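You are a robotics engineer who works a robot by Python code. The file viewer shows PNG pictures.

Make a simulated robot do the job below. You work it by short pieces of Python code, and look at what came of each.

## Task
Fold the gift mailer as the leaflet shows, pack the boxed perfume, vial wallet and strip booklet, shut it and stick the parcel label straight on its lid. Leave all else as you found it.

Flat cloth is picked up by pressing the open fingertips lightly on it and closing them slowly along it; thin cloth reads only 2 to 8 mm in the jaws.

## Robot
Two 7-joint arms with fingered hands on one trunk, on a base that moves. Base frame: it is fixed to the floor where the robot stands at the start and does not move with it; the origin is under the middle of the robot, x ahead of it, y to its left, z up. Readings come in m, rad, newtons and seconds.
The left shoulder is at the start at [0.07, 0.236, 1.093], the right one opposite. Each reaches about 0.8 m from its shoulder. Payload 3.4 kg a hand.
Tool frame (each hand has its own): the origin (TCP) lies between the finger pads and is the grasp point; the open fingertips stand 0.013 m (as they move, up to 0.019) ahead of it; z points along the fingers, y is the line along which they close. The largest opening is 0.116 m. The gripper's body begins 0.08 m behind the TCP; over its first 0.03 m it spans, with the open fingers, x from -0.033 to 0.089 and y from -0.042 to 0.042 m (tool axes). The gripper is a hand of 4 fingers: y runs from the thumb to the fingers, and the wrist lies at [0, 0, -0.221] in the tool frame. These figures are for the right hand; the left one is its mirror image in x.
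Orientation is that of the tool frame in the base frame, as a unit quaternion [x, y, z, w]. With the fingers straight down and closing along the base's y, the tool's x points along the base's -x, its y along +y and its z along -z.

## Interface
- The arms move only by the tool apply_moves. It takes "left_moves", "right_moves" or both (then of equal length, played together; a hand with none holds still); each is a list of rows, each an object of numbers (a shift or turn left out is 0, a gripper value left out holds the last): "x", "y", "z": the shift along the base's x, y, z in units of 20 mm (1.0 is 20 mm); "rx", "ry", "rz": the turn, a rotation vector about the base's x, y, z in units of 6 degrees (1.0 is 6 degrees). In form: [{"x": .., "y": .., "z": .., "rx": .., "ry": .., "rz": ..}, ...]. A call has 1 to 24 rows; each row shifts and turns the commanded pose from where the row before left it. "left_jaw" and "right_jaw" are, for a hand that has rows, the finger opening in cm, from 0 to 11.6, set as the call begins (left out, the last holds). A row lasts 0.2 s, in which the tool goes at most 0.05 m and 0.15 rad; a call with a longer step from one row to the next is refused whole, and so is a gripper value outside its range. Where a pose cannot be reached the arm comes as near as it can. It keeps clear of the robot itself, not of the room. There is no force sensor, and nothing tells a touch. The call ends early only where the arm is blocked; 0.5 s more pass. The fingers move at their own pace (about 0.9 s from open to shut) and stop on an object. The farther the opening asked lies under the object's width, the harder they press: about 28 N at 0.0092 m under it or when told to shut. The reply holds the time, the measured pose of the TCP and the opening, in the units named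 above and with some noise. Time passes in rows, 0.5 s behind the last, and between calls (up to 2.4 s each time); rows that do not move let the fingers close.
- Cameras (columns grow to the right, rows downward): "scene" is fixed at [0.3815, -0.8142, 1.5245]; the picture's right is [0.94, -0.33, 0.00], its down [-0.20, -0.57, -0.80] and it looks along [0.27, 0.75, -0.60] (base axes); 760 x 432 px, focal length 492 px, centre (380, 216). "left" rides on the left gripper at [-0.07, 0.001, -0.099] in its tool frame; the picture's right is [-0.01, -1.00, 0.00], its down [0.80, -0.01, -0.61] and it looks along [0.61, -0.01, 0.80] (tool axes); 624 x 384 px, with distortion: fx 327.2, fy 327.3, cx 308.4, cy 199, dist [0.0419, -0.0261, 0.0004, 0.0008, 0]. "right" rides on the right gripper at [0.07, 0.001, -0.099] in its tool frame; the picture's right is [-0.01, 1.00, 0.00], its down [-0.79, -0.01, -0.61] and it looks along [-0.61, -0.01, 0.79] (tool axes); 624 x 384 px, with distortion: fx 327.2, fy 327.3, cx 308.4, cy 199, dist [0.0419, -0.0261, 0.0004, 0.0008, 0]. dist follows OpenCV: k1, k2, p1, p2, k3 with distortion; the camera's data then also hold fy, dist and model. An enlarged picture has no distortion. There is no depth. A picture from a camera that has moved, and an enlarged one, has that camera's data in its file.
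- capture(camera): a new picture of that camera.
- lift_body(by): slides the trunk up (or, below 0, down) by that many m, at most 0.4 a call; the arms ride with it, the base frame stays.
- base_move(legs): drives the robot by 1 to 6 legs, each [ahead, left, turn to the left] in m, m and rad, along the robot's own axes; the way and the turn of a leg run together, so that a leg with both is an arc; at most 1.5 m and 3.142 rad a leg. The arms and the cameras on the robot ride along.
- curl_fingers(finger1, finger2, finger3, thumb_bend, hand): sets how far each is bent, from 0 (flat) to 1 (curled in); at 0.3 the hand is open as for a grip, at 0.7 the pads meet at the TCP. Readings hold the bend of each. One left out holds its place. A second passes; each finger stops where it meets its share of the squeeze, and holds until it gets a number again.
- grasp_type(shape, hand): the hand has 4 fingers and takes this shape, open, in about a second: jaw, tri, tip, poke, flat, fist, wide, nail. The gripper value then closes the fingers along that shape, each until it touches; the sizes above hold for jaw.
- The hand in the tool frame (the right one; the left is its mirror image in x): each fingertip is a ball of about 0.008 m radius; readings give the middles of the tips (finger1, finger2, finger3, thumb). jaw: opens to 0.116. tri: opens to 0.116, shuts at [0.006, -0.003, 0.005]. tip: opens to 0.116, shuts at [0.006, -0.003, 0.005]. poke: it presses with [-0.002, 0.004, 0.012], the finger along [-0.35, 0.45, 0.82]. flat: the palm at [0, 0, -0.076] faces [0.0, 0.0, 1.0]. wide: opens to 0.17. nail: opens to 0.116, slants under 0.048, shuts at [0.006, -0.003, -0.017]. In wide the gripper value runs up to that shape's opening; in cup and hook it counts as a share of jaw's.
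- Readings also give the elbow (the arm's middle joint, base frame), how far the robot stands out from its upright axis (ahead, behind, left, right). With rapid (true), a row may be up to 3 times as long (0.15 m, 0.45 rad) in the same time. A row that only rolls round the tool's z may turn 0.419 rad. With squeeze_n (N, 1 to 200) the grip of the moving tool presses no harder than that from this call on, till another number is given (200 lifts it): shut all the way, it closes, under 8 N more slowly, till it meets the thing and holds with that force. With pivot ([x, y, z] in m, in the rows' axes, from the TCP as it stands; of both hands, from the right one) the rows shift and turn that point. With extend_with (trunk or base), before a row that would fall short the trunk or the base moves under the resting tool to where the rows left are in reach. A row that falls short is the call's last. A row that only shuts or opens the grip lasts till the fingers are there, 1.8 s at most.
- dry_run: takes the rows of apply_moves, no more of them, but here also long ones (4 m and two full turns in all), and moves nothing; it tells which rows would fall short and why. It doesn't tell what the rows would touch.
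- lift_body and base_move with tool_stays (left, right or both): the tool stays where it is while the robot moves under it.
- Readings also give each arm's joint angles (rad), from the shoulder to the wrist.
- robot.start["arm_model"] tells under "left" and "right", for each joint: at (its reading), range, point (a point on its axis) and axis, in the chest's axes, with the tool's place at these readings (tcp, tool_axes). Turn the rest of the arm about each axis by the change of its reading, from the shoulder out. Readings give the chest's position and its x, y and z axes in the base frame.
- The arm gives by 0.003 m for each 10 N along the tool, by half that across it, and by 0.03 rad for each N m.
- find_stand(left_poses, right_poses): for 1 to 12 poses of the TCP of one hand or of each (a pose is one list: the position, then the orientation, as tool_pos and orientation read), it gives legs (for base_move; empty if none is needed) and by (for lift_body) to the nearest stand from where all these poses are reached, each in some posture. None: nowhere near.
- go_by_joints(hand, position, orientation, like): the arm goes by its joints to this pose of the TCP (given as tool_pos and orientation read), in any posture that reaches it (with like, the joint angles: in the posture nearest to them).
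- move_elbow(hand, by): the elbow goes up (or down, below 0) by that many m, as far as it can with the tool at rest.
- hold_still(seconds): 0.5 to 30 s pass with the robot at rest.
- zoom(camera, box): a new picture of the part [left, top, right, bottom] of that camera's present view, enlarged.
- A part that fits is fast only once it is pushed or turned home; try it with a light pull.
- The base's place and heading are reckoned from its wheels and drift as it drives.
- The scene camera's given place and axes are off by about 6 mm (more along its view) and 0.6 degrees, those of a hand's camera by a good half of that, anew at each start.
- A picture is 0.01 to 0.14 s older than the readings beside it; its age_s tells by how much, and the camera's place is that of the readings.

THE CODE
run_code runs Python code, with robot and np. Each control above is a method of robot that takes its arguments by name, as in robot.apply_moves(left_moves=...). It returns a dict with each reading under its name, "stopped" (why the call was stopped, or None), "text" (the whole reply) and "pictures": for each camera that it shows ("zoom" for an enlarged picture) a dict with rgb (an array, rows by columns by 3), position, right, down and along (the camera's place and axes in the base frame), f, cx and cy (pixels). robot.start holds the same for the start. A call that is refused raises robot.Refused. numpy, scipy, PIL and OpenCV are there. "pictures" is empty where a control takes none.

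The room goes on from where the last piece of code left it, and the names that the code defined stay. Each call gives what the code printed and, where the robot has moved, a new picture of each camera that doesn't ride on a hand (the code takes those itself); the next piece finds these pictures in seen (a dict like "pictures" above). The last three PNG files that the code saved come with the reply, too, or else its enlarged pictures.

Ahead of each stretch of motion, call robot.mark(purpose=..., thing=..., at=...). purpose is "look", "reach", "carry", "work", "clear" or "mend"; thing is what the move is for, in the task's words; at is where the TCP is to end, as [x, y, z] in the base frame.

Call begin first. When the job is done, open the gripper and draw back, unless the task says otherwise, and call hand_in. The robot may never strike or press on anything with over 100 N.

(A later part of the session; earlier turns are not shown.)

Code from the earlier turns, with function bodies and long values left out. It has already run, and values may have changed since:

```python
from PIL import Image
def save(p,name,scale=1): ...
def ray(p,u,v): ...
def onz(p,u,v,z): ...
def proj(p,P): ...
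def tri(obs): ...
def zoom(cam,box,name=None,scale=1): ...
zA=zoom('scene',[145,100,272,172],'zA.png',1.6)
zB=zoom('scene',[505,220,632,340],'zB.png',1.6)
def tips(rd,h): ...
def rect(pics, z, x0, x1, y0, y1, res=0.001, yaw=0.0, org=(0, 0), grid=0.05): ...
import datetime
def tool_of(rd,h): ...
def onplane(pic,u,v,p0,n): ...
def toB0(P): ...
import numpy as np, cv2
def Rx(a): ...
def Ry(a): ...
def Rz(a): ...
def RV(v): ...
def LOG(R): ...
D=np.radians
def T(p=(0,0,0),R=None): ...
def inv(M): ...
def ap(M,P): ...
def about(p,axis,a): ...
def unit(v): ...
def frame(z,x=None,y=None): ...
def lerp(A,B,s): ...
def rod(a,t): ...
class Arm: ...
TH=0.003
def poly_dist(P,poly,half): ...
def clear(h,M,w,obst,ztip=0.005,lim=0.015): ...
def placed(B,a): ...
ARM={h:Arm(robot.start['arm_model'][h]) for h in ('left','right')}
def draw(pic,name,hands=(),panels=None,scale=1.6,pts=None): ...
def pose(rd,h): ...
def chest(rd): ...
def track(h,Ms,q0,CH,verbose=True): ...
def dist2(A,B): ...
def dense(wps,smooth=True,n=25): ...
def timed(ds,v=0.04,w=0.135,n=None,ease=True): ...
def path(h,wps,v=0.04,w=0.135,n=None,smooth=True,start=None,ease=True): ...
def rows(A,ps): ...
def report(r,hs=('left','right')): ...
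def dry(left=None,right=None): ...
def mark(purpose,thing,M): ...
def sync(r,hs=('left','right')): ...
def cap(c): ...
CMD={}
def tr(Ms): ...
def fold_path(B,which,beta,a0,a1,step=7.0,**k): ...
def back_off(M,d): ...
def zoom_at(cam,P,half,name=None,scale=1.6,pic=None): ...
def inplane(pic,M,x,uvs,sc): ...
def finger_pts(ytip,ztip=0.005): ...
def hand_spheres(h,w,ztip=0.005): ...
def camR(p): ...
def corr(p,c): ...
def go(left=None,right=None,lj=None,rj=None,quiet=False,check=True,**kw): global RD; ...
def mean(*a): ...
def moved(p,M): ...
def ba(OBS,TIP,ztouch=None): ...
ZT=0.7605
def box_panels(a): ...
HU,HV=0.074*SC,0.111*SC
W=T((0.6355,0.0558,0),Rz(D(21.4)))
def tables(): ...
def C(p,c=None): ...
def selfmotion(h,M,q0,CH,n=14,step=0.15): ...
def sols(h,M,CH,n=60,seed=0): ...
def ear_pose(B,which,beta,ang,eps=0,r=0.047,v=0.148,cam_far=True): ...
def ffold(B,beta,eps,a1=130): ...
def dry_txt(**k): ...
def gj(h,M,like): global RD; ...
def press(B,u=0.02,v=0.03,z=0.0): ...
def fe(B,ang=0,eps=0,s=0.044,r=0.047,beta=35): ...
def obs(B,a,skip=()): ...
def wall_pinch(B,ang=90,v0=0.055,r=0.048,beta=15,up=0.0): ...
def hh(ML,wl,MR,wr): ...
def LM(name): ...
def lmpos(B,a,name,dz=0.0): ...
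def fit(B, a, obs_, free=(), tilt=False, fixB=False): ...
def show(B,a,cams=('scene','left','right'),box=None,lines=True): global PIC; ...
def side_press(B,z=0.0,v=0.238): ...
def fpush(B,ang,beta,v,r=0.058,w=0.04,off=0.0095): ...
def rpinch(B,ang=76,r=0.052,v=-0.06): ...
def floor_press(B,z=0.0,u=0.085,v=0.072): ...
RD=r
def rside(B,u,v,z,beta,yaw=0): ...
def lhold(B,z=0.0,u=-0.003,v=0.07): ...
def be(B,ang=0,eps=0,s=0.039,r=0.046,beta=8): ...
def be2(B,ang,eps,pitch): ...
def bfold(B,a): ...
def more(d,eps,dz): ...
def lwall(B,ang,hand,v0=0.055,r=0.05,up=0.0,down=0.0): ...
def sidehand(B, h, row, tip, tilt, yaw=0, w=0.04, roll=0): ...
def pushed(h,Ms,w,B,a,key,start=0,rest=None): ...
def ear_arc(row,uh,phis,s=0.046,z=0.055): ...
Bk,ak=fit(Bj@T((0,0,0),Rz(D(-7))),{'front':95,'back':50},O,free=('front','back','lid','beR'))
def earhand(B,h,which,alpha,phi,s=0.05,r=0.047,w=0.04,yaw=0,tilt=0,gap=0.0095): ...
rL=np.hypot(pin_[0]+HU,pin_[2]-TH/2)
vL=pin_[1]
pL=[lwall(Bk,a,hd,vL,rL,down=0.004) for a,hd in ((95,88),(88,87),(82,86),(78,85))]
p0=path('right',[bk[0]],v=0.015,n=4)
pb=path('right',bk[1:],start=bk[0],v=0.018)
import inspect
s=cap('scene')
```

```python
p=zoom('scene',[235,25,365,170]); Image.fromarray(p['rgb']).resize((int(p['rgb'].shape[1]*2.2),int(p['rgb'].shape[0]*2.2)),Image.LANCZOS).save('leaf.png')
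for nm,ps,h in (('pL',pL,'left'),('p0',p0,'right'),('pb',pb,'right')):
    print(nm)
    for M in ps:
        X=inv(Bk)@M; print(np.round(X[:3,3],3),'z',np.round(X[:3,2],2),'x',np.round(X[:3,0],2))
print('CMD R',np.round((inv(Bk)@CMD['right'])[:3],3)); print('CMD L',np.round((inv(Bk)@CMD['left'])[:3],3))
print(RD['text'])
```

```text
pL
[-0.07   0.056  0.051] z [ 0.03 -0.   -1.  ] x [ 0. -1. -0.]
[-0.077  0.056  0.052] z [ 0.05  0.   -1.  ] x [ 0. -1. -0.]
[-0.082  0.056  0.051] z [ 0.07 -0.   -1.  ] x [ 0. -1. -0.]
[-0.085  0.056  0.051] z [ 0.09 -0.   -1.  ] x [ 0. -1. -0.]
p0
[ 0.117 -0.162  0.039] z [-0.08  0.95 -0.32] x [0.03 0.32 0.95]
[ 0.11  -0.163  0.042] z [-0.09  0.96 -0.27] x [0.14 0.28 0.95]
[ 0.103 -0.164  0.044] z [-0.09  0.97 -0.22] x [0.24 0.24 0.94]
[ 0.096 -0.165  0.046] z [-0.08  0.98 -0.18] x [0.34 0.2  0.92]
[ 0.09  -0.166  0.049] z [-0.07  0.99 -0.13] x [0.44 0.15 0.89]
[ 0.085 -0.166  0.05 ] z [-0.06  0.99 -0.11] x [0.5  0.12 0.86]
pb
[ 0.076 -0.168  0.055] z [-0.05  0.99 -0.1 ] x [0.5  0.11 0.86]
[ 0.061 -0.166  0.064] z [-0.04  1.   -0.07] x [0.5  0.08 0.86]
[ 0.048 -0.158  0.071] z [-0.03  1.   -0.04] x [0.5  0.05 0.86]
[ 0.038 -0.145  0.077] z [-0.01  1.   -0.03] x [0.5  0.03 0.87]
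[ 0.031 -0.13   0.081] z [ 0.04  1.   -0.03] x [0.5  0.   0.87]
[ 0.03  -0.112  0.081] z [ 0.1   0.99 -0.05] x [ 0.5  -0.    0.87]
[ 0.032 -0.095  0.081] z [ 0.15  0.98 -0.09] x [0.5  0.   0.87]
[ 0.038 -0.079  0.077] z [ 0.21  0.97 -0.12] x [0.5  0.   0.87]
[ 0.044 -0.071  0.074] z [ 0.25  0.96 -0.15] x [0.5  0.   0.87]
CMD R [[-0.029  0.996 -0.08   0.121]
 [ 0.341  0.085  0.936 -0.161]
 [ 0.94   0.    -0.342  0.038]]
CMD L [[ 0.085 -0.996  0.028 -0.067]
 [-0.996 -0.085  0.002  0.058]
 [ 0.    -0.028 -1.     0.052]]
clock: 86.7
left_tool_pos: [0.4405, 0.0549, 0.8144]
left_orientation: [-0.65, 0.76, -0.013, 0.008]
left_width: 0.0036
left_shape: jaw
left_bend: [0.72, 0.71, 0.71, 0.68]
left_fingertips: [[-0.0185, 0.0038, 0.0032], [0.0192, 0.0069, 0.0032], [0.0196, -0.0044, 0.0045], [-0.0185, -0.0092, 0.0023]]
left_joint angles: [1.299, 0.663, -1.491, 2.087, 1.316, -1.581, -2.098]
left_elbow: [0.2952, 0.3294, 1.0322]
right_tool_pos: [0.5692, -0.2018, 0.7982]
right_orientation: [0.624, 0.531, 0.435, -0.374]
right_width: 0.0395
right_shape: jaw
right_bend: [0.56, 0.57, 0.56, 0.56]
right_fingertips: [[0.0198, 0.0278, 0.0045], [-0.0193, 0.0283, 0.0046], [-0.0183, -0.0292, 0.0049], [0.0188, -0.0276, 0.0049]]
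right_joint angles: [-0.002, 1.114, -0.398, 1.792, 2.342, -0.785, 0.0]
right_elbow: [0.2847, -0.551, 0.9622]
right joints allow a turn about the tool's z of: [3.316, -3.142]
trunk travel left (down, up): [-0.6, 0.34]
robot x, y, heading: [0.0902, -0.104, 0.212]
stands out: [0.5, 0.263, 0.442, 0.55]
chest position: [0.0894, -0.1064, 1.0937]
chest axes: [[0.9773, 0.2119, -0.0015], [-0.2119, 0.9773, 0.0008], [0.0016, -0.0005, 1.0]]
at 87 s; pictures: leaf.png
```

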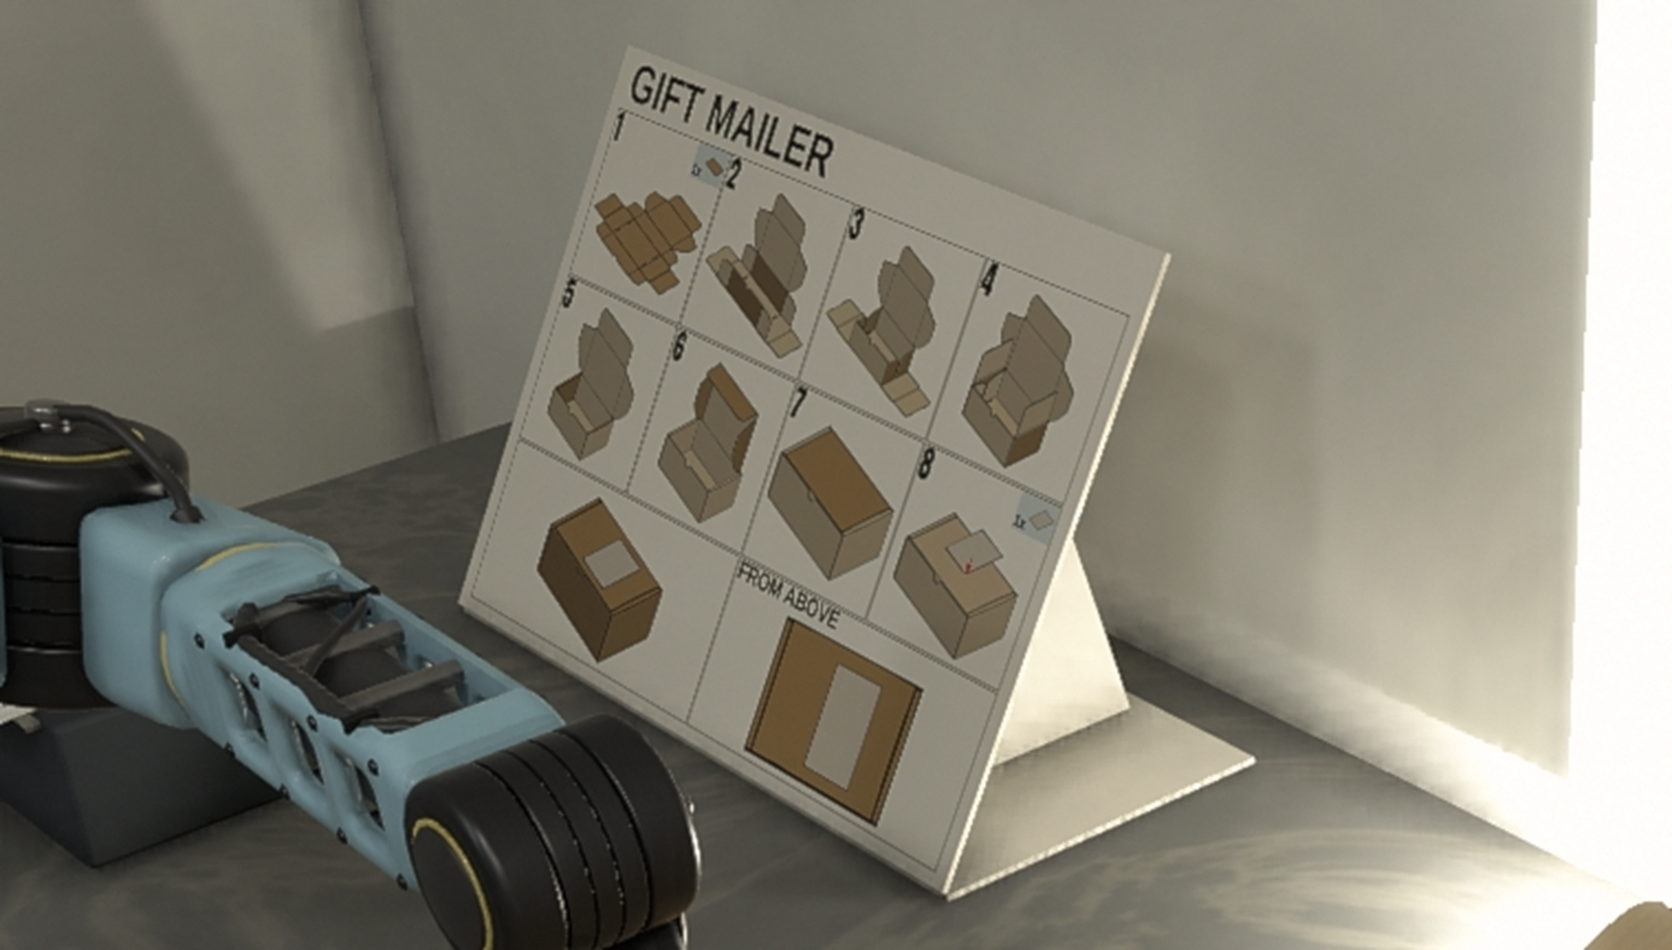

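```python
mark('work','gift mailer: right back ear',pb[-1])
go(left=pL,right=list(p0)+list(pb[:5]))
ak2=dict(ak); ak2.update(front=78,back=60,beR=75)
show(Bk,ak2,box=[230,160,470,400])
```

```text
left pos [0.4214 0.0591 0.8135] err mm [ 0.4 -0.2  2.5] deg [-0.3 -0.3  0.2] w 0.0026 q [ 1.28  0.74 -1.5   2.22  1.25 -1.54 -2.13]
right pos [ 0.4909 -0.1481  0.8423] err mm [0.7 1.  1. ] deg [ 0.2 -0.1 -0.1] w 0.0395 q [-0.51  0.84 -0.09  2.12  2.42 -0.61  0.28]
t 90.3 stopped None chest z 1.0934
at 90 s; pictures: scene, v_scene.png, v_left.png, v_right.png
```

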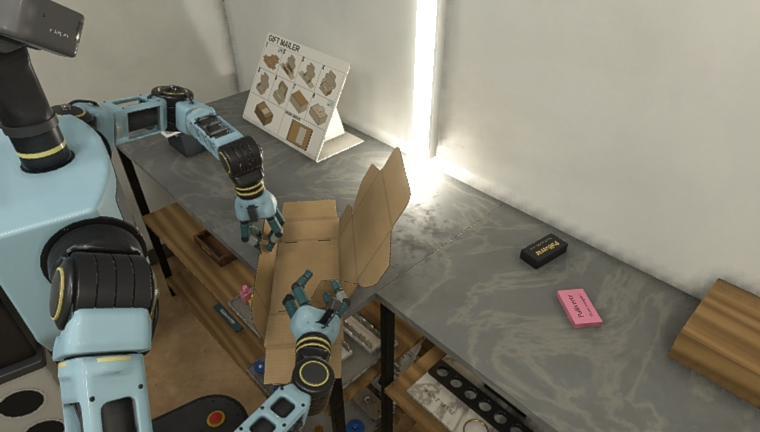

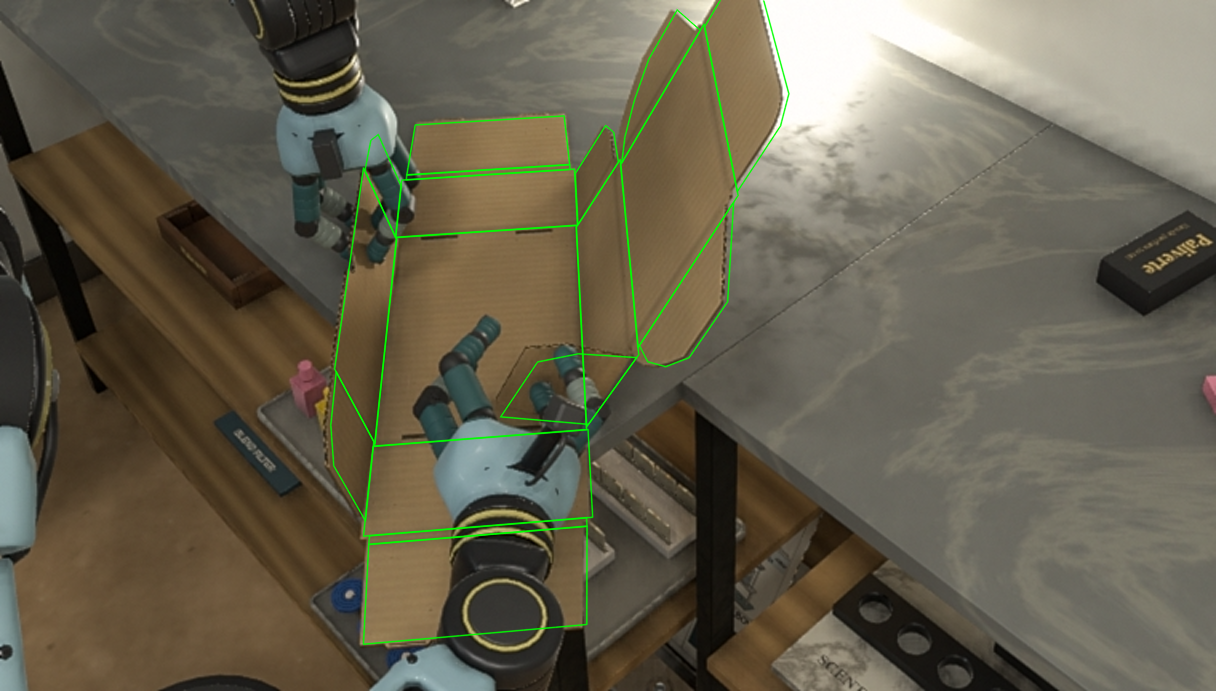

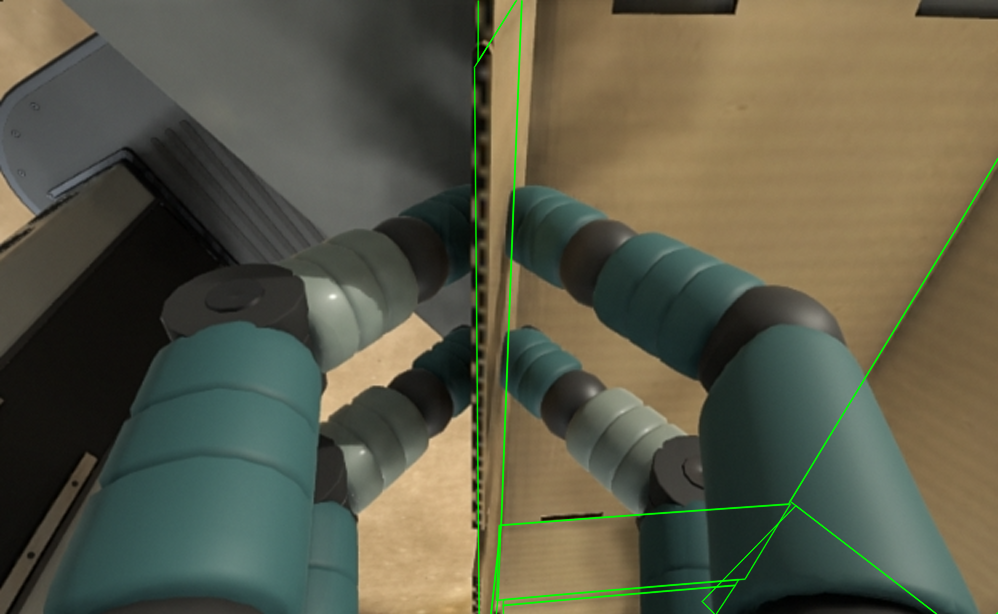

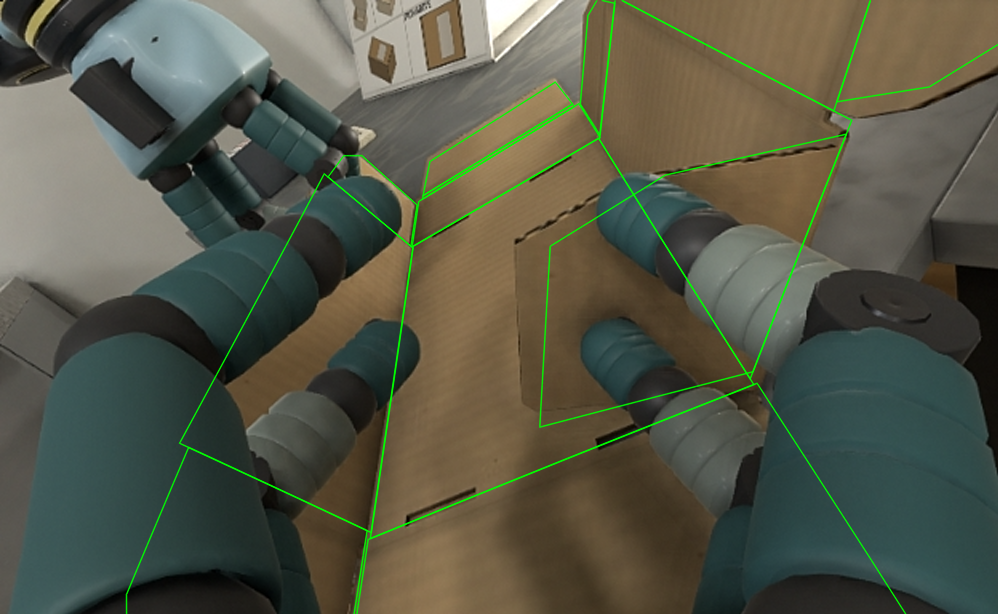

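```python
seq=[(100,61,-6),(118,60,-12),(135,58,-18),(150,56,-24),(162,54,-28)]
wp=[earhand(Bk,'right','back',al,ph,yaw=yw) for ph,al,yw in seq]
for M,(ph,al,yw) in zip(wp,seq):
    X=inv(Bk)@M; a_=dict(ak2,back=al,beR=ph)
    print(ph,np.round(X[:3,3],3),np.round(X[:3,2],2),clear('right',M,0.04,obs(Bk,a_)),hh(CMD['left'],0.003,M,0.04))
for M in pb[5:]:
    X=inv(Bk)@M; print(np.round(X[:3,3],3),np.round(X[:3,2],2), pushed('right',[M],0.04,Bk,dict(ak2,back=60),'beR',start=80))
pp=path('right',wp,v=0.022); print(len(pp)); print(dry_txt(right=pp))
```

```text
100 [ 0.029 -0.121  0.081] [-0.09  0.99  0.05] [('beR', 'f-1+1_2', 0)] (144, 'f+1-1_0', 'f-1-1_2')
118 [ 0.033 -0.108  0.08 ] [-0.18  0.98  0.1 ] [('beR', 'f+1+1_2', 0), ('inR', 'pod', 12)] (136, 'f+1-1_0', 'f-1-1_2')
135 [ 0.043 -0.097  0.077] [-0.26  0.95  0.16] [('back', 'f+1+1_0', 1), ('lid', 'f+1+1_1', 11), ('beR', 'f+1+1_1', 0), ('wingR', 'f+1+1_0', 10), ('outR', 'pod', 5), ('spR', 'pod', 5), ('inR', 'pod', 3)] (132, 'f+1-1_0', 'f-1-1_2')
150 [ 0.054 -0.089  0.072] [-0.34  0.91  0.23] [('table', 'f-1+1_0', 11), ('back', 'f+1+1_1', -10), ('lid', 'f+1+1_0', 3), ('beR', 'f-1+1_1', -10), ('wingR', 'f+1+1_0', 5), ('outR', 'pod', -6), ('spR', 'pod', -2), ('inR', 'pod', 0)] (134, 'f+1-1_0', 'f-1-1_2')
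162 [ 0.064 -0.085  0.067] [-0.38  0.88  0.28] [('table', 'f-1+1_0', 4), ('back', 'f+1+1_1', -8), ('lid', 'f+1+1_1', 4), ('beR', 'f-1+1_1', -9), ('wingR', 'cam', 1), ('outR', 'pod', -5), ('spR', 'pod', -3), ('inR', 'pod', -3)] (138, 'f+1-1_0', 'f-1-1_2')
[ 0.03  -0.112  0.081] [ 0.1   0.99 -0.05] [104]
[ 0.032 -0.095  0.081] [ 0.15  0.98 -0.09] [120]
[ 0.038 -0.079  0.077] [ 0.21  0.97 -0.12] [138]
[ 0.044 -0.071  0.074] [ 0.25  0.96 -0.15] [148]
5
every row is in reach
at 90 s; pictures: scene
```

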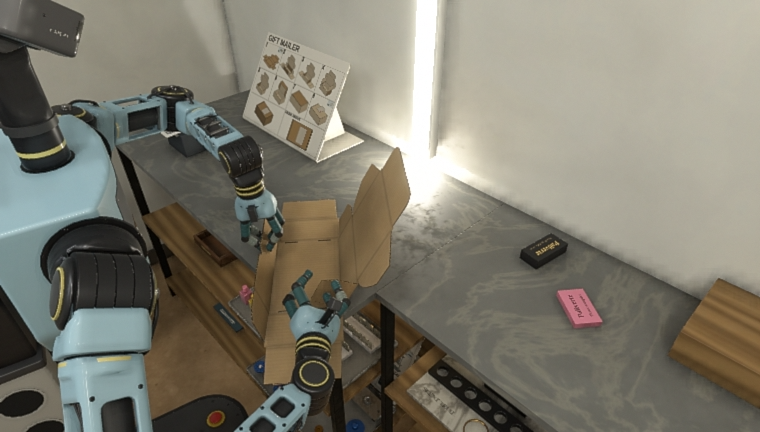

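```python
for seq in ([(102,60,6),(120,60,11),(137,58,17),(152,56,24),(165,54,30)],):
    wp=[earhand(Bk,'right','back',al,ph,yaw=yw) for ph,al,yw in seq]
    for M,(ph,al,yw) in zip(wp,seq):
        X=inv(Bk)@M; a_=dict(ak2,back=al,beR=ph)
        print(ph,np.round(X[:3,3],3),np.round(X[:3,2],2),clear('right',M,0.04,obs(Bk,a_)),hh(CMD['left'],0.003,M,0.04))
pp=path('right',wp,v=0.02); print(len(pp)); print(dry_txt(right=pp))
```

```text
102 [ 0.03  -0.113  0.082] [ 0.09  0.99 -0.05] [('beR', 'f-1+1_2', 0)] (132, 'f+1-1_0', 'f-1-1_2')
120 [ 0.032 -0.095  0.08 ] [ 0.17  0.98 -0.1 ] [('beR', 'f+1+1_2', 0)] (114, 'f+1-1_0', 'f-1-1_2')
137 [ 0.041 -0.079  0.078] [ 0.25  0.96 -0.15] [('beR', 'f-1+1_2', 0)] (101, 'f+1-1_0', 'f-1-1_2')
152 [ 0.052 -0.065  0.074] [ 0.34  0.91 -0.23] [('beR', 'f-1+1_2', 0)] (96, 'f+1-1_0', 'f-1-1_2')
165 [ 0.063 -0.056  0.068] [ 0.4   0.87 -0.29] [('back', 'f+1+1_2', 13), ('beR', 'f+1+1_2', 0)] (94, 'f+1-1_0', 'f-1-1_1')
6
every row is in reach
at 90 s; pictures: scene
```

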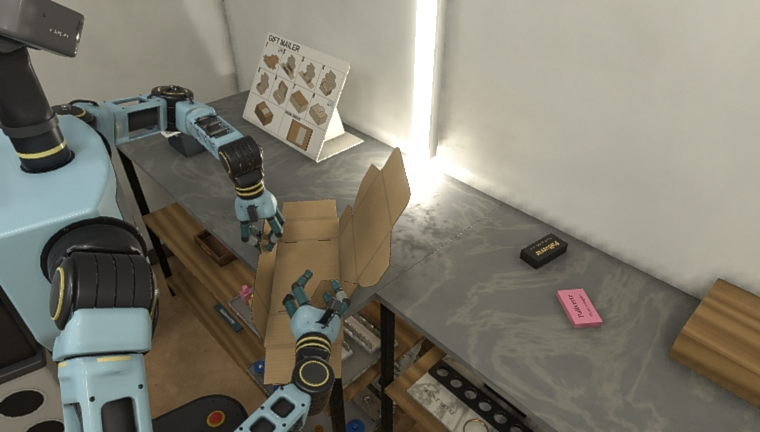

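```python
mark('work','gift mailer: right back ear',pp[-1])
go(right=pp)
ak2.update(back=54,beR=165)
show(Bk,ak2,box=[230,160,470,400])
```

```text
right pos [ 0.5379 -0.0847  0.8272] err mm [-0.2  0.8 -1.5] deg [ 0.1 -0.1 -0.1] w 0.039 q [ 0.41  1.11 -1.15  2.3   2.68  0.47  0.35]
t 92.2 stopped None chest z 1.0934
at 92 s; pictures: scene, v_scene.png, v_left.png, v_right.png
```

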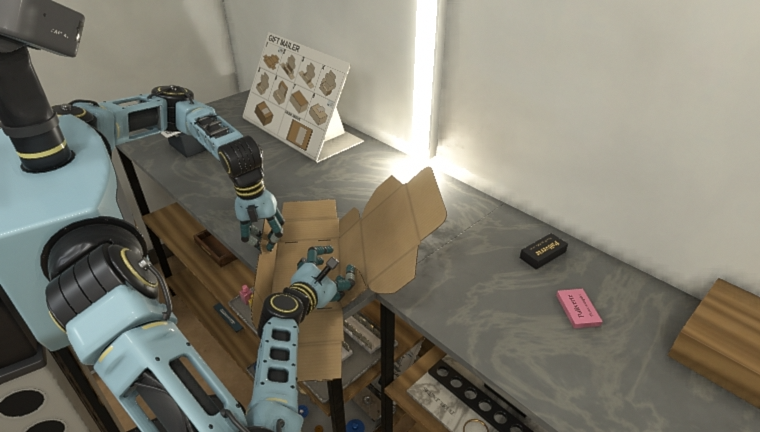

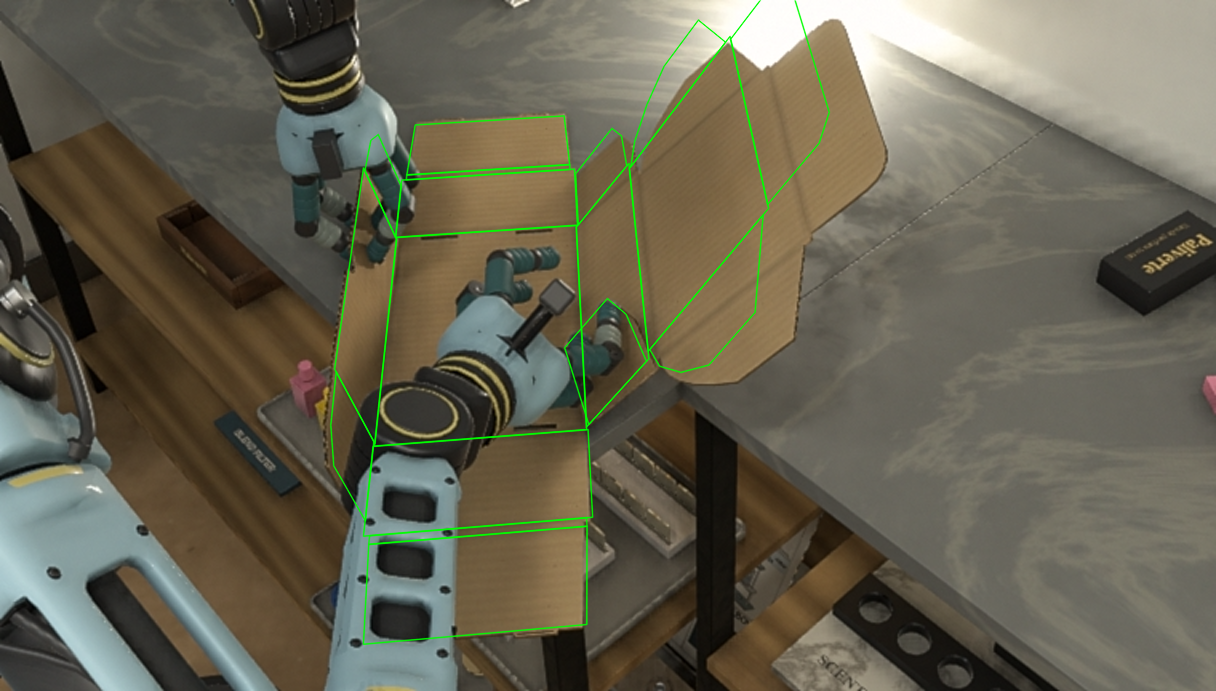

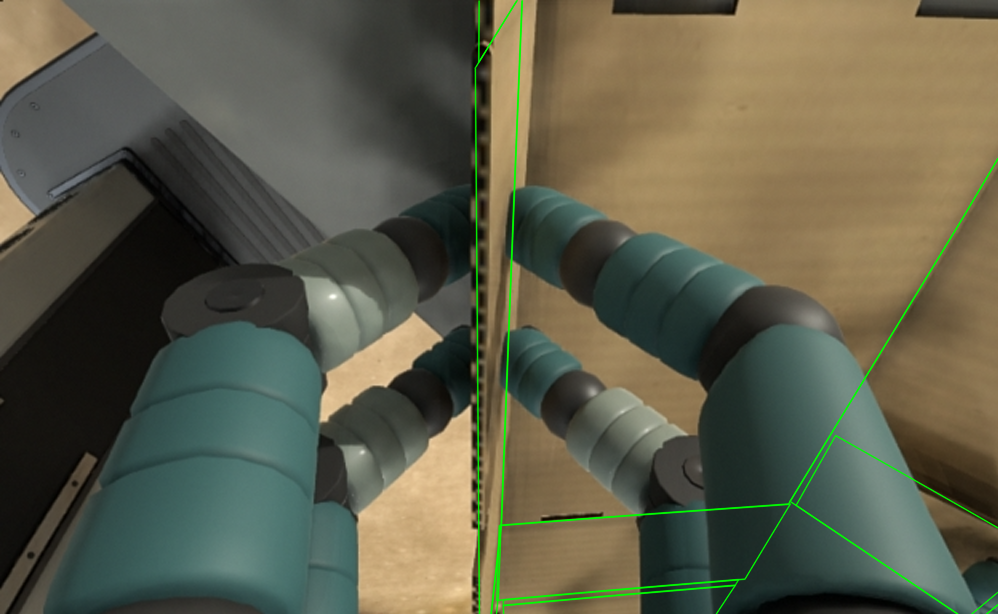

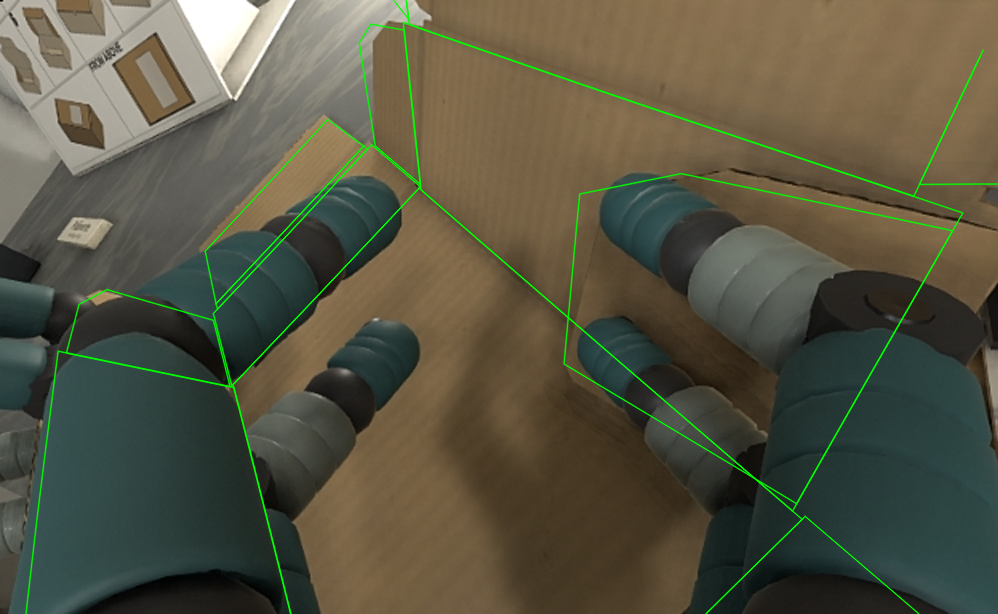

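```python
def boxW(u,v,yaw): return W@T((u,v,ZT),Rz(D(yaw)))
def vear(B,h,alpha,phi,s=0.045,r=0.05,w=0.05,tilt=0,gap=0.0095,lean=0):
    # vertical hand, closing along u, camera outward; the rear row's inner finger pushes the front ear
    sd=1 if h=='left' else -1; a=D(alpha); p=D(phi)
    er=np.array([-np.cos(a),0,np.sin(a)]); n=np.array([np.sin(a),0,np.cos(a)]); o=np.array([0,sd,0.])
    P=np.array([-HU,0,TH/2])+r*er+o*(HV+s*np.cos(p)+gap*np.sin(p))+n*(s*np.sin(p)-gap*np.cos(p))
    R=Ry(D(-lean))@frame((0,-sd*np.sin(D(tilt)),-np.cos(D(tilt))),x=(0,-1,0))
    ys=np.sign(R[0,1]); xs=np.sign(R[:,0]@(-o))
    return B@T(P-R@[xs*0.019,ys*(w/2+0.008),0.005],R)
def rollhand(B,h,y,z,tilt,w=0.05,u=0.0,row='in',yaw=0):
    # hand from its side, camera toward the robot; tilt below horizontal; (y,z) the place of the inner (upper) or outer row's tips
    sd=1 if h=='left' else -1; b=D(tilt)
    zz=np.array([0,-sd*np.cos(b),-np.sin(b)]); R=frame(zz,x=(sd,0,0))
    nin=np.array([0,-sd*np.sin(b),np.cos(b)]); k={'in':1,'out':-1,'mid':0}[row]
    P=np.array([u,sd*y,z])-k*nin*(w/2+0.008)-0.005*zz
    return B@T(P,Rz(D(yaw))@R)
def vgrip(B,h,u=0.0,y=0.10,z=0.036,tilt=15,yaw=0):
    sd=1 if h=='left' else -1; b=D(tilt)
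    R=Rz(D(yaw))@frame((0,-sd*np.cos(b),-np.sin(b)),x=(0,0,-sd))
    return B@T(np.array([u,sd*y,z])+R[:,2]*0.011,R)
CH=chest(RD)
def mg(h,Ms,q0):
    qs=track(h,Ms,q0,CH,verbose=False); out=[]
    for M,q in zip(Ms,qs):
        e=np.linalg.norm((CH@ARM[h].fk(q))[:3,3]-M[:3,3]); m=np.minimum(q-ARM[h].rng[:,0],ARM[h].rng[:,1]-q)
        out.append('j%d:%.2f%s'%(m.argmin()+1,m.min(),'!' if e>0.002 else ''))
    return out,qs
qR=np.array(RD['right_joint angles']); qL=np.array(RD['left_joint angles'])
for c in [(-0.125,-0.015,-16),(-0.125,-0.04,-20),(-0.14,-0.02,-25),(-0.161,-0.014,-35)]:
    B=boxW(*c); print(c)
    R_=[vear(B,'right',78,0,tilt=20),vear(B,'right',78,90,tilt=10),vear(B,'right',78,170,tilt=5),rollhand(B,'right',0.26,0.0,20,row='mid'),rollhand(B,'right',0.22,0.09,30),rollhand(B,'right',0.124,0.138,20),rollhand(B,'right',0.06,0.09,70),rollhand(B,'right',0.111,0.03,90,row='mid')]
    L_=[vear(B,'left',78,0),vear(B,'left',78,170),earhand(B,'left','back',55,0,tilt=15),earhand(B,'left','back',60,90,tilt=5),earhand(B,'left','back',50,165,yaw=30),vgrip(B,'left',y=0.26,z=0.04),vgrip(B,'left'),rollhand(B,'left',0.124,0.138,20),rollhand(B,'left',0.06,0.09,70),rollhand(B,'left',0.111,0.03,90,row='mid')]
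    for h,Ms,q0 in (('right',R_,qR),('left',L_,qL)):
        prev=CMD[h]; out=[]; q=q0
        for M in Ms:
            o,qs=mg(h,[lerp(prev,M,s) for s in (0.25,0.5,0.75,1)],q); q=qs[-1]; prev=M; out.append(o[-1])
        print('  ',h,out)
```

```text
(-0.125, -0.015, -16)
   right ['j2:0.00!', 'j2:0.00!', 'j2:0.00!', 'j3:0.09', 'j3:0.09', 'j3:0.00!', 'j2:0.00!', 'j2:0.00!']
   left ['j4:0.19', 'j4:0.35', 'j4:0.00!', 'j1:0.00!', 'j1:0.00!', 'j1:0.00!', 'j1:0.00!', 'j1:0.00!', 'j1:0.00!', 'j1:0.00!']
(-0.125, -0.04, -20)
   right ['j2:0.00!', 'j2:0.00!', 'j2:0.00!', 'j3:0.07', 'j3:0.10', 'j3:0.00!', 'j2:0.00!', 'j2:0.00!']
   left ['j4:0.27', 'j4:0.42', 'j6:0.07!', 'j6:0.29', 'j2:0.80', 'j6:0.17', 'j6:0.52', 'j6:0.47', 'j6:0.63', 'j6:0.55']
(-0.14, -0.02, -25)
   right ['j2:0.00!', 'j2:0.00!', 'j2:0.00!', 'j3:0.01', 'j3:0.04', 'j3:0.00!', 'j2:0.00!', 'j2:0.00!']
   left ['j4:0.25', 'j4:0.35', 'j6:0.00!', 'j6:0.19', 'j2:0.83', 'j6:0.01!', 'j6:0.44', 'j6:0.39', 'j6:0.61', 'j6:0.56']
(-0.161, -0.014, -35)
   right ['j4:0.00!', 'j2:0.00!', 'j2:0.00!', 'j3:0.00!', 'j3:0.00!', 'j3:0.00!', 'j2:0.00!', 'j2:0.00!']
   left ['j4:0.31', 'j4:0.32', 'j6:0.00!', 'j6:0.00', 'j6:0.73', 'j6:0.00!', 'j6:0.31', 'j6:0.25', 'j6:0.58', 'j6:0.56']
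at 92 s; pictures: none, as the robot has not moved
```

```python
B=boxW(-0.125,-0.03,-16)
KR={'now':CMD['right'],'fe0':vear(B,'right',78,0,tilt=20),'fe170':vear(B,'right',78,170,tilt=5),'under':rollhand(B,'right',0.26,0.0,20,row='mid'),'up':rollhand(B,'right',0.124,0.138,20),'pinch':rollhand(B,'right',0.111,0.03,90,row='mid')}
KL={'now':CMD['left'],'be0':earhand(B,'left','back',55,0,tilt=15),'be165':earhand(B,'left','back',50,165,yaw=30),'under':vgrip(B,'left',y=0.26,z=0.04),'V':vgrip(B,'left'),'up':rollhand(B,'left',0.124,0.138,20),'pinch':rollhand(B,'left',0.111,0.03,90,row='mid')}
for h,K_ in (('right',KR),('left',KL)):
    for k,M in K_.items():
        print(h,k)
        for q in sols(h,M,CH,n=25):
            F,P,A=ARM[h].fk(q,True); m=np.minimum(q-ARM[h].rng[:,0],ARM[h].rng[:,1]-q)
            print('    ',np.round(q,2),'mg %.2f'%m.min(),'elb',np.round(P[3],2),'wr',np.round(P[5],2))
print(qR,qL)
```

```text
right now
     [-0.39  0.23 -0.18  2.29 -2.41  0.69 -1.6 ] mg 0.23 elb [-0.01 -0.29 -0.26] wr [ 0.28 -0.21 -0.2 ]
     [-0.27  0.62 -0.38  2.29  0.48 -0.48  2.1 ] mg 0.23 elb [ 0.03 -0.39 -0.23] wr [ 0.28 -0.21 -0.2 ]
     [ 0.9   1.14 -1.67  2.29  2.51  0.57  0.68] mg 0.23 elb [ 0.18 -0.47 -0.09] wr [ 0.28 -0.21 -0.2 ]
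     [-0.38  0.27 -0.2   2.29  0.72 -0.67  1.59] mg 0.23 elb [-0.   -0.3  -0.26] wr [ 0.28 -0.21 -0.2 ]
     [ 1.02  1.13 -1.79  2.29 -0.66 -0.59 -2.39] mg 0.23 elb [ 0.19 -0.47 -0.08] wr [ 0.28 -0.21 -0.2 ]
right fe0
     [ 0.39  1.3  -0.69  2.49 -1.82  1.28  1.16] mg 0.02 elb [ 0.12 -0.49 -0.08] wr [ 0.29 -0.24 -0.08]
     [ 1.14  1.39 -1.47  2.49 -1.75  1.11  1.2 ] mg 0.02 elb [ 0.14 -0.5  -0.03] wr [ 0.29 -0.24 -0.08]
     [ 0.93  1.39 -1.26  2.49  1.38 -1.14 -1.95] mg 0.02 elb [ 0.13 -0.5  -0.04] wr [ 0.29 -0.24 -0.08]
     [ 0.36  1.29 -0.67  2.49  1.32 -1.29 -1.99] mg 0.02 elb [ 0.12 -0.49 -0.08] wr [ 0.29 -0.24 -0.08]
     [-0.68  2.13  0.28  2.49 -1.54  0.61  1.25] mg 0.02 elb [ 0.18 -0.46  0.1 ] wr [ 0.29 -0.24 -0.08]
right fe170
     [ 1.45  0.75 -1.65  2.23 -1.74  1.41  1.61] mg 0.28 elb [ 0.29 -0.4  -0.03] wr [ 0.34 -0.1  -0.05]
     [ 1.43  0.75 -1.63  2.23  1.39 -1.42 -1.53] mg 0.28 elb [ 0.28 -0.4  -0.03] wr [ 0.34 -0.1  -0.05]
right under
     [ 0.09  1.   -0.35  1.39 -0.84  1.33  1.33] mg 0.67 elb [ 0.11 -0.46 -0.15] wr [ 0.39 -0.48 -0.25]
     [ 0.83  1.26 -1.48  1.39 -0.26  1.15  1.01] mg 0.86 elb [ 0.15 -0.49 -0.07] wr [ 0.39 -0.48 -0.25]
     [ 0.02  0.75 -0.    1.39  1.98 -1.53 -1.68] mg 0.47 elb [ 0.1  -0.42 -0.2 ] wr [ 0.39 -0.48 -0.25]
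     [ 1.5   0.05  2.38  1.39 -1.4  -1.97 -2.95] mg 0.04 elb [ 0.34 -0.27 -0.04] wr [ 0.39 -0.48 -0.25]
     [1.56 0.11 2.46 1.39 1.64 1.89 0.18] mg 0.10 elb [ 0.34 -0.28 -0.03] wr [ 0.39 -0.48 -0.25]
right up
     [ 0.19  1.   -0.36  1.87 -1.    1.07  1.83] mg 0.65 elb [ 0.12 -0.46 -0.15] wr [ 0.41 -0.35 -0.15]
     [ 1.05  1.3  -1.45  1.87 -0.43  0.8   1.46] mg 0.65 elb [ 0.16 -0.49 -0.05] wr [ 0.41 -0.35 -0.15]
     [ 0.09  0.7  -0.08  1.87  1.85 -1.33 -1.18] mg 0.65 elb [ 0.12 -0.41 -0.21] wr [ 0.41 -0.35 -0.15]
     [-0.97  2.22  0.26  1.87  0.54  0.83  0.73] mg 0.18 elb [ 0.23 -0.45  0.08] wr [ 0.41 -0.35 -0.15]
right pinch
     [ 1.28  0.68 -1.47  1.84 -1.81  1.55  2.85] mg 0.15 elb [ 0.29 -0.38 -0.06] wr [ 0.44 -0.12 -0.08]
     [ 1.38  0.68 -1.58  1.84  1.39 -1.48 -0.28] mg 0.52 elb [ 0.29 -0.38 -0.04] wr [ 0.44 -0.12 -0.08]
     [ 0.87  0.56 -0.99  1.84  1.03 -1.85 -0.42] mg 0.16 elb [ 0.27 -0.36 -0.15] wr [ 0.44 -0.12 -0.08]
left now
     [ 1.48  0.73 -1.7   2.2  -1.81  1.41  1.04] mg 0.31 elb [ 0.29  0.4  -0.02] wr [ 0.34  0.1  -0.06]
     [ 1.5   0.73 -1.71  2.2   1.34 -1.4  -2.1 ] mg 0.31 elb [ 0.29  0.4  -0.02] wr [ 0.34  0.1  -0.06]
left be0
left be165
     [ 0.38  0.51 -0.49  1.62 -1.49  0.94 -2.05] mg 0.89 elb [ 0.18  0.36 -0.22] wr [ 0.46  0.24 -0.19]
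     [ 0.43  0.59 -0.59  1.62  1.74 -0.87  1.08] mg 0.89 elb [ 0.19  0.37 -0.2 ] wr [ 0.46  0.24 -0.19]
     [ 1.66  0.71 -2.32  1.62 -2.41 -0.51 -0.26] mg 0.24 elb [0.29 0.4  0.  ] wr [ 0.46  0.24 -0.19]
left under
     [ 1.17  0.88 -1.76  0.91 -0.16  1.51  2.58] mg 0.42 elb [ 0.25  0.43 -0.08] wr [ 0.51  0.45 -0.24]
     [ 0.6   0.67 -0.43  0.91  2.05 -1.76 -0.22] mg 0.25 elb [ 0.21  0.4  -0.17] wr [ 0.51  0.45 -0.24]
     [ 1.45  0.77 -2.41  0.91 -2.85 -1.53 -0.76] mg 0.01 elb [ 0.27  0.41 -0.05] wr [ 0.51  0.45 -0.24]
left V
     [ 1.28  0.8  -1.94  1.34 -0.04  1.02  2.59] mg 0.41 elb [ 0.27  0.41 -0.07] wr [ 0.49  0.29 -0.24]
     [ 1.63 -0.3   2.56  1.34  1.81  1.84  1.96] mg 0.01 elb [ 0.33  0.17 -0.01] wr [ 0.49  0.29 -0.24]
     [ 0.4   0.47 -0.4   1.34  1.87 -1.46  0.03] mg 0.55 elb [ 0.19  0.35 -0.22] wr [ 0.49  0.29 -0.24]
     [ 1.6  -0.33  2.51  1.34 -1.28 -1.88 -1.18] mg 0.06 elb [ 0.33  0.16 -0.01] wr [ 0.49  0.29 -0.24]
     [ 1.57  0.64 -2.44  1.34 -2.71 -1.07 -0.82] mg 0.13 elb [ 0.3   0.39 -0.02] wr [ 0.49  0.29 -0.24]
left up
     [ 1.16  1.02 -1.47  1.5  -0.47  1.13  1.44] mg 0.88 elb [ 0.22  0.45 -0.06] wr [ 0.49  0.34 -0.15]
     [ 1.9  -0.23  2.57  1.5   1.59  1.85  0.41] mg 0.00 elb [0.33 0.19 0.06] wr [ 0.49  0.34 -0.15]
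     [ 0.49  0.67 -0.4   1.5   1.98 -1.49 -1.35] mg 0.51 elb [ 0.2   0.4  -0.18] wr [ 0.49  0.34 -0.15]
     [ 1.88 -0.25  2.53  1.5  -1.52 -1.88 -2.73] mg 0.03 elb [0.33 0.18 0.06] wr [ 0.49  0.34 -0.15]
     [ 1.88  0.8  -2.54  1.5  -2.86 -1.09 -2.19] mg 0.00 elb [0.27 0.42 0.04] wr [ 0.49  0.34 -0.15]
left pinch
     [ 1.4   0.58 -1.6   1.7  -1.73  1.47  2.58] mg 0.43 elb [ 0.31  0.36 -0.04] wr [ 0.46  0.1  -0.08]
     [ 1.2   0.57 -1.36  1.7   1.27 -1.62 -0.6 ] mg 0.39 elb [ 0.3   0.36 -0.08] wr [ 0.46  0.1  -0.08]
[ 0.408  1.11  -1.148  2.297  2.679  0.473  0.351] [ 1.285  0.74  -1.503  2.218  1.248 -1.543 -2.126]
at 92 s; pictures: none, as the robot has not moved
```

```python
Bn=boxW(-0.13,-0.038,-13)
an=dict(front=78,back=52,lid=2,beR=84)
def rel(B,M):
    X=inv(B)@M; return '%s z%s'%(np.round(X[:3,3],3),np.round(X[:3,2],2))
w1=T((0,0,0.02))@earhand(Bk,'right','back',58,135,yaw=16)
w2=T((0,0,0.05))@earhand(Bk,'right','back',66,100,yaw=2,tilt=12)
fe0=vear(Bn,'right',78,-14,s=0.048,r=0.056,tilt=18)
w3=Bk@T((-0.04,-0.165,0.145),frame((0,np.cos(D(42)),-np.sin(D(42))),x=(0,0,1)))
w4=T((0,0,0.055))@vear(Bn,'right',78,-14,s=0.048,r=0.056,tilt=25)
pR=path('right',[w1,w2,w3,w4,fe0],v=0.035,w=0.13); n=len(pR); print(n)
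Lrel=inv(Bk)@CMD['left']
k0=5
ss=np.clip((np.arange(1,n+1)-k0)/(n-k0-3),0,1); ss=ss*ss*(3-2*ss)
Bs_=[lerp(Bk,Bn,s) for s in ss]
pL=[T((0,0,0.003*min(1,(i+1)/3)*(1 if i<n-2 else 0)))@B_@Lrel for i,B_ in enumerate(Bs_)]
for M,B_,ML in zip(pR,Bs_,pL): print(rel(B_,M),clear('right',M,0.05,obs(B_,an)),hh(ML,0.003,M,0.05)[0])
print(dry_txt(left=pL,right=pR))
o,qs=mg('right',pR,qR); print(o); print(np.round(qs[-1],2))
```

```text
35
[ 0.056 -0.063  0.077] z[ 0.36  0.9  -0.24] [('beR', 'f-1+1_1', -11)] 91
[ 0.045 -0.074  0.092] z[ 0.27  0.95 -0.17] [('beR', 'f-1+1_1', -10)] 95
[ 0.035 -0.089  0.107] z[ 0.17  0.97 -0.14] [('beR', 'f-1+1_1', -9)] 107
[ 0.03  -0.102  0.118] z[ 0.06  0.99 -0.16] [('beR', 'f-1+1_2', -7)] 122
[ 0.023 -0.115  0.127] z[-0.04  0.98 -0.2 ] [('beR', 'f-1+1_2', 1)] 128
[ 0.01  -0.128  0.133] z[-0.1   0.96 -0.28] [] 130
[-0.004 -0.137  0.137] z[-0.1   0.92 -0.37] [] 131
[-0.018 -0.145  0.14 ] z[-0.08  0.88 -0.46] [] 133
[-0.033 -0.152  0.142] z[-0.04  0.84 -0.55] [] 135
[-0.046 -0.159  0.144] z[ 0.01  0.78 -0.63] [] 139
[-0.052 -0.169  0.145] z[ 0.04  0.7  -0.71] [] 147
[-0.054 -0.175  0.144] z[ 0.05  0.66 -0.75] [] 149
[-0.058 -0.178  0.144] z[ 0.06  0.63 -0.77] [] 149
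[-0.063 -0.18   0.143] z[ 0.07  0.61 -0.79] [] 148
[-0.068 -0.181  0.143] z[ 0.08  0.59 -0.8 ] [] 147
[-0.073 -0.182  0.142] z[ 0.09  0.57 -0.81] [] 146
[-0.079 -0.182  0.142] z[ 0.1   0.56 -0.82] [] 145
[-0.085 -0.182  0.141] z[ 0.1   0.54 -0.83] [] 144
[-0.09  -0.181  0.14 ] z[ 0.11  0.53 -0.84] [] 144
[-0.096 -0.18   0.139] z[ 0.11  0.52 -0.85] [] 144
[-0.102 -0.179  0.138] z[ 0.11  0.51 -0.86] [] 145
[-0.107 -0.178  0.138] z[ 0.11  0.5  -0.86] [] 143
[-0.113 -0.176  0.137] z[ 0.11  0.49 -0.87] [] 140
[-0.118 -0.175  0.136] z[ 0.1   0.48 -0.87] [] 138
[-0.122 -0.174  0.134] z[ 0.1   0.47 -0.87] [] 136
[-0.126 -0.173  0.133] z[ 0.09  0.47 -0.88] [] 136
[-0.13  -0.172  0.132] z[ 0.09  0.47 -0.88] [] 136
[-0.133 -0.171  0.13 ] z[ 0.08  0.47 -0.88] [] 137
[-0.136 -0.171  0.128] z[ 0.07  0.46 -0.88] [] 139
[-0.138 -0.171  0.125] z[ 0.06  0.46 -0.88] [] 142
[-0.139 -0.172  0.121] z[ 0.05  0.46 -0.89] [] 147
[-0.14  -0.174  0.116] z[ 0.04  0.45 -0.89] [] 153
[-0.14  -0.175  0.105] z[ 0.    0.43 -0.9 ] [] 161
[-0.14  -0.176  0.071] z[-0.    0.35 -0.94] [('feR', 'f-1-1_2', 7)] 171
[-0.14  -0.176  0.051] z[ 0.    0.31 -0.95] [('feR', 'f-1-1_1', 0)] 166
right hand would fall short: row 5, 6, 7, 8, 9, 10, 11, 12, 13, 14, 15, 16, 17, 18 (row 5: joint 4 at its end (1 is at the shoulder); short by 0.019 m and 0.157 rad; the last pose is in reach with the trunk moved by 0.05 m; with e
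['j4:0.22', 'j4:0.22', 'j4:0.21', 'j4:0.21', 'j7:0.20', 'j7:0.00', 'j4:0.08', 'j4:0.00!', 'j4:0.00!', 'j4:0.00!', 'j4:0.00!', 'j2:0.00!', 'j2:0.00!', 'j2:0.00!', 'j2:0.00!', 'j2:0.00!', 'j2:0.00!', 'j2:0.00!', 'j2:0.00!', 'j2:0.00!', 'j2:0.00!', 'j2:0.00!', 'j2:0.00!', 'j2:0.00!', 'j2:0.00!', 'j2:0.00!', 'j2:0.00!', 'j2:0.00!', 'j4:0.00!', 'j4:0.00!', 'j4:0.00!', 'j4:0.00!', 'j4:0.00!', 'j4:0.00!', 'j4:0.00']
[ 0.8   1.42 -1.1   2.51 -1.73  1.2   1.11]
at 92 s; pictures: scene
```

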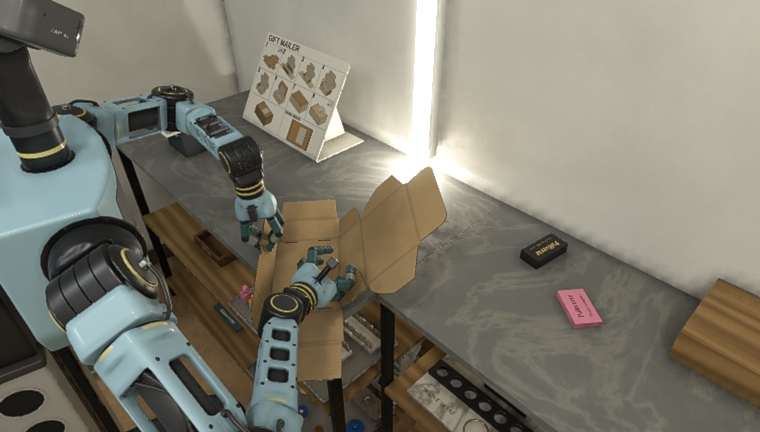

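```python
def wr_d(h,M,CH):
    w_=ap(inv(CH)@M,[0,0,-0.221]); return np.linalg.norm(w_-ARM[h].pt[1])
print([np.round(ARM['right'].pt[i],3) for i in range(7)])
def reach(h,q4):
    q=np.zeros(7); q[3]=q4; F,P,A=ARM[h].fk(q,True); return np.linalg.norm(P[5]-P[1])
print([(q4,round(reach('right',q4),3)) for q4 in (0.1,0.3,0.6,0.9,2.2,2.3,2.4,2.51)])
qB={'v':np.array([1.2,0.8,-1.4,2.1,1.3,-1.4,-1.5]),'h':np.array([0.3,0.65,-0.35,1.4,1.9,-1.5,0.0])}
def bestq(h,M,CH,fam):
    q,e,a=ARM[h].ik(inv(CH)@M,qB[fam],it=100); m=np.minimum(q-ARM[h].rng[:,0],ARM[h].rng[:,1]-q)
    return 'j%d:%.2f%s'%(m.argmin()+1,m.min(),'!' if e>0.002 or a>0.01 else '')
for d in (0.44,0.46,0.48,0.50):
  for dy in (0.0,):
    B=T(ap(CH,[d,dy,0])*[1,1,0]+[0,0,ZT],Rz(0.212))
    R_={'fe0up':(T((0,0,0.05))@vear(B,'right',78,-14,tilt=25),'v'),'fe0':(vear(B,'right',78,-14,tilt=18),'v'),'under':(rollhand(B,'right',0.26,0.0,20,row='mid'),'h'),'up':(rollhand(B,'right',0.124,0.138,20),'h'),'pinch':(rollhand(B,'right',0.111,0.03,90,row='mid'),'v')}
    L_={'be0':(earhand(B,'left','back',55,0,tilt=10,yaw=30),'h'),'be45':(earhand(B,'left','back',58,45,tilt=5,yaw=15),'h'),'under':(vgrip(B,'left',y=0.26,z=0.04,tilt=20,yaw=20),'h'),'V':(vgrip(B,'left'),'h'),'Vhook':(vgrip(B,'left',u=0.04,yaw=-10),'h')}
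    print(d,dy,{k:(bestq('right',M,CH,f),round(wr_d('right',M,CH),3)) for k,(M,f) in R_.items()})
    print('      ',{k:(bestq('left',M,CH,f),round(wr_d('left',M,CH),3)) for k,(M,f) in L_.items()})
print(np.round(inv(W)@CH,3))
```

```text
[array([ 0.068, -0.169,  0.   ]), array([ 0.068, -0.236,  0.   ]), array([ 0.068, -0.318,  0.   ]), array([ 0.096, -0.509,  0.006]), array([ 0.194, -0.494,  0.026]), array([ 0.377, -0.408,  0.064]), array([ 0.378, -0.408,  0.009])]
[(0.1, np.float64(0.579)), (0.3, np.float64(0.579)), (0.6, np.float64(0.568)), (0.9, np.float64(0.545)), (2.2, np.float64(0.314)), (2.3, np.float64(0.289)), (2.4, np.float64(0.264)), (2.51, np.float64(0.235))]
0.44 0.0 {'fe0up': ('j4:0.02', np.float64(0.239)), 'fe0': ('j4:0.05', np.float64(0.247)), 'under': ('j6:0.40', np.float64(0.509)), 'up': ('j6:0.62', np.float64(0.416)), 'pinch': ('j6:0.55', np.float64(0.4))}
       {'be0': ('j6:0.85', np.float64(0.449)), 'be45': ('j6:0.65', np.float64(0.46)), 'under': ('j6:0.67', np.float64(0.431)), 'V': ('j6:0.68', np.float64(0.45)), 'Vhook': ('j6:0.49', np.float64(0.513))}
0.46 0.0 {'fe0up': ('j4:0.09', np.float64(0.259)), 'fe0': ('j4:0.12', np.float64(0.266)), 'under': ('j6:0.38', np.float64(0.524)), 'up': ('j6:0.60', np.float64(0.434)), 'pinch': ('j6:0.55', np.float64(0.419))}
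       {'be0': ('j6:0.83', np.float64(0.466)), 'be45': ('j6:0.63', np.float64(0.477)), 'under': ('j6:0.67', np.float64(0.446)), 'V': ('j6:0.66', np.float64(0.466)), 'Vhook': ('j6:0.46', np.float64(0.531))}
0.48 0.0 {'fe0up': ('j4:0.17', np.float64(0.279)), 'fe0': ('j4:0.20', np.float64(0.285)), 'under': ('j6:0.35', np.float64(0.539)), 'up': ('j6:0.59', np.float64(0.452)), 'pinch': ('j6:0.55', np.float64(0.437))}
       {'be0': ('j6:0.82', np.float64(0.484)), 'be45': ('j6:0.62', np.float64(0.494)), 'under': ('j6:0.66', np.float64(0.46)), 'V': ('j6:0.64', np.float64(0.483)), 'Vhook': ('j6:0.42', np.float64(0.549))}
0.5 0.0 {'fe0up': ('j4:0.25', np.float64(0.298)), 'fe0': ('j4:0.27', np.float64(0.304)), 'under': ('j6:0.32', np.float64(0.555)), 'up': ('j6:0.57', np.float64(0.47)), 'pinch': ('j6:0.55', np.float64(0.456))}
       {'be0': ('j6:0.80', np.float64(0.502)), 'be45': ('j6:0.60', np.float64(0.511)), 'under': ('j6:0.65', np.float64(0.476)), 'V': ('j6:0.61', np.float64(0.5)), 'Vhook': ('j6:0.37', np.float64(0.566))}
[[ 9.870e-01  1.590e-01  1.000e-03 -5.690e-01]
 [-1.590e-01  9.870e-01 -1.000e-03  4.900e-02]
 [-1.000e-03  0.000e+00  1.000e+00  1.093e+00]
 [ 0.000e+00  0.000e+00  0.000e+00  1.000e+00]]
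at 92 s; pictures: none, as the robot has not moved
```

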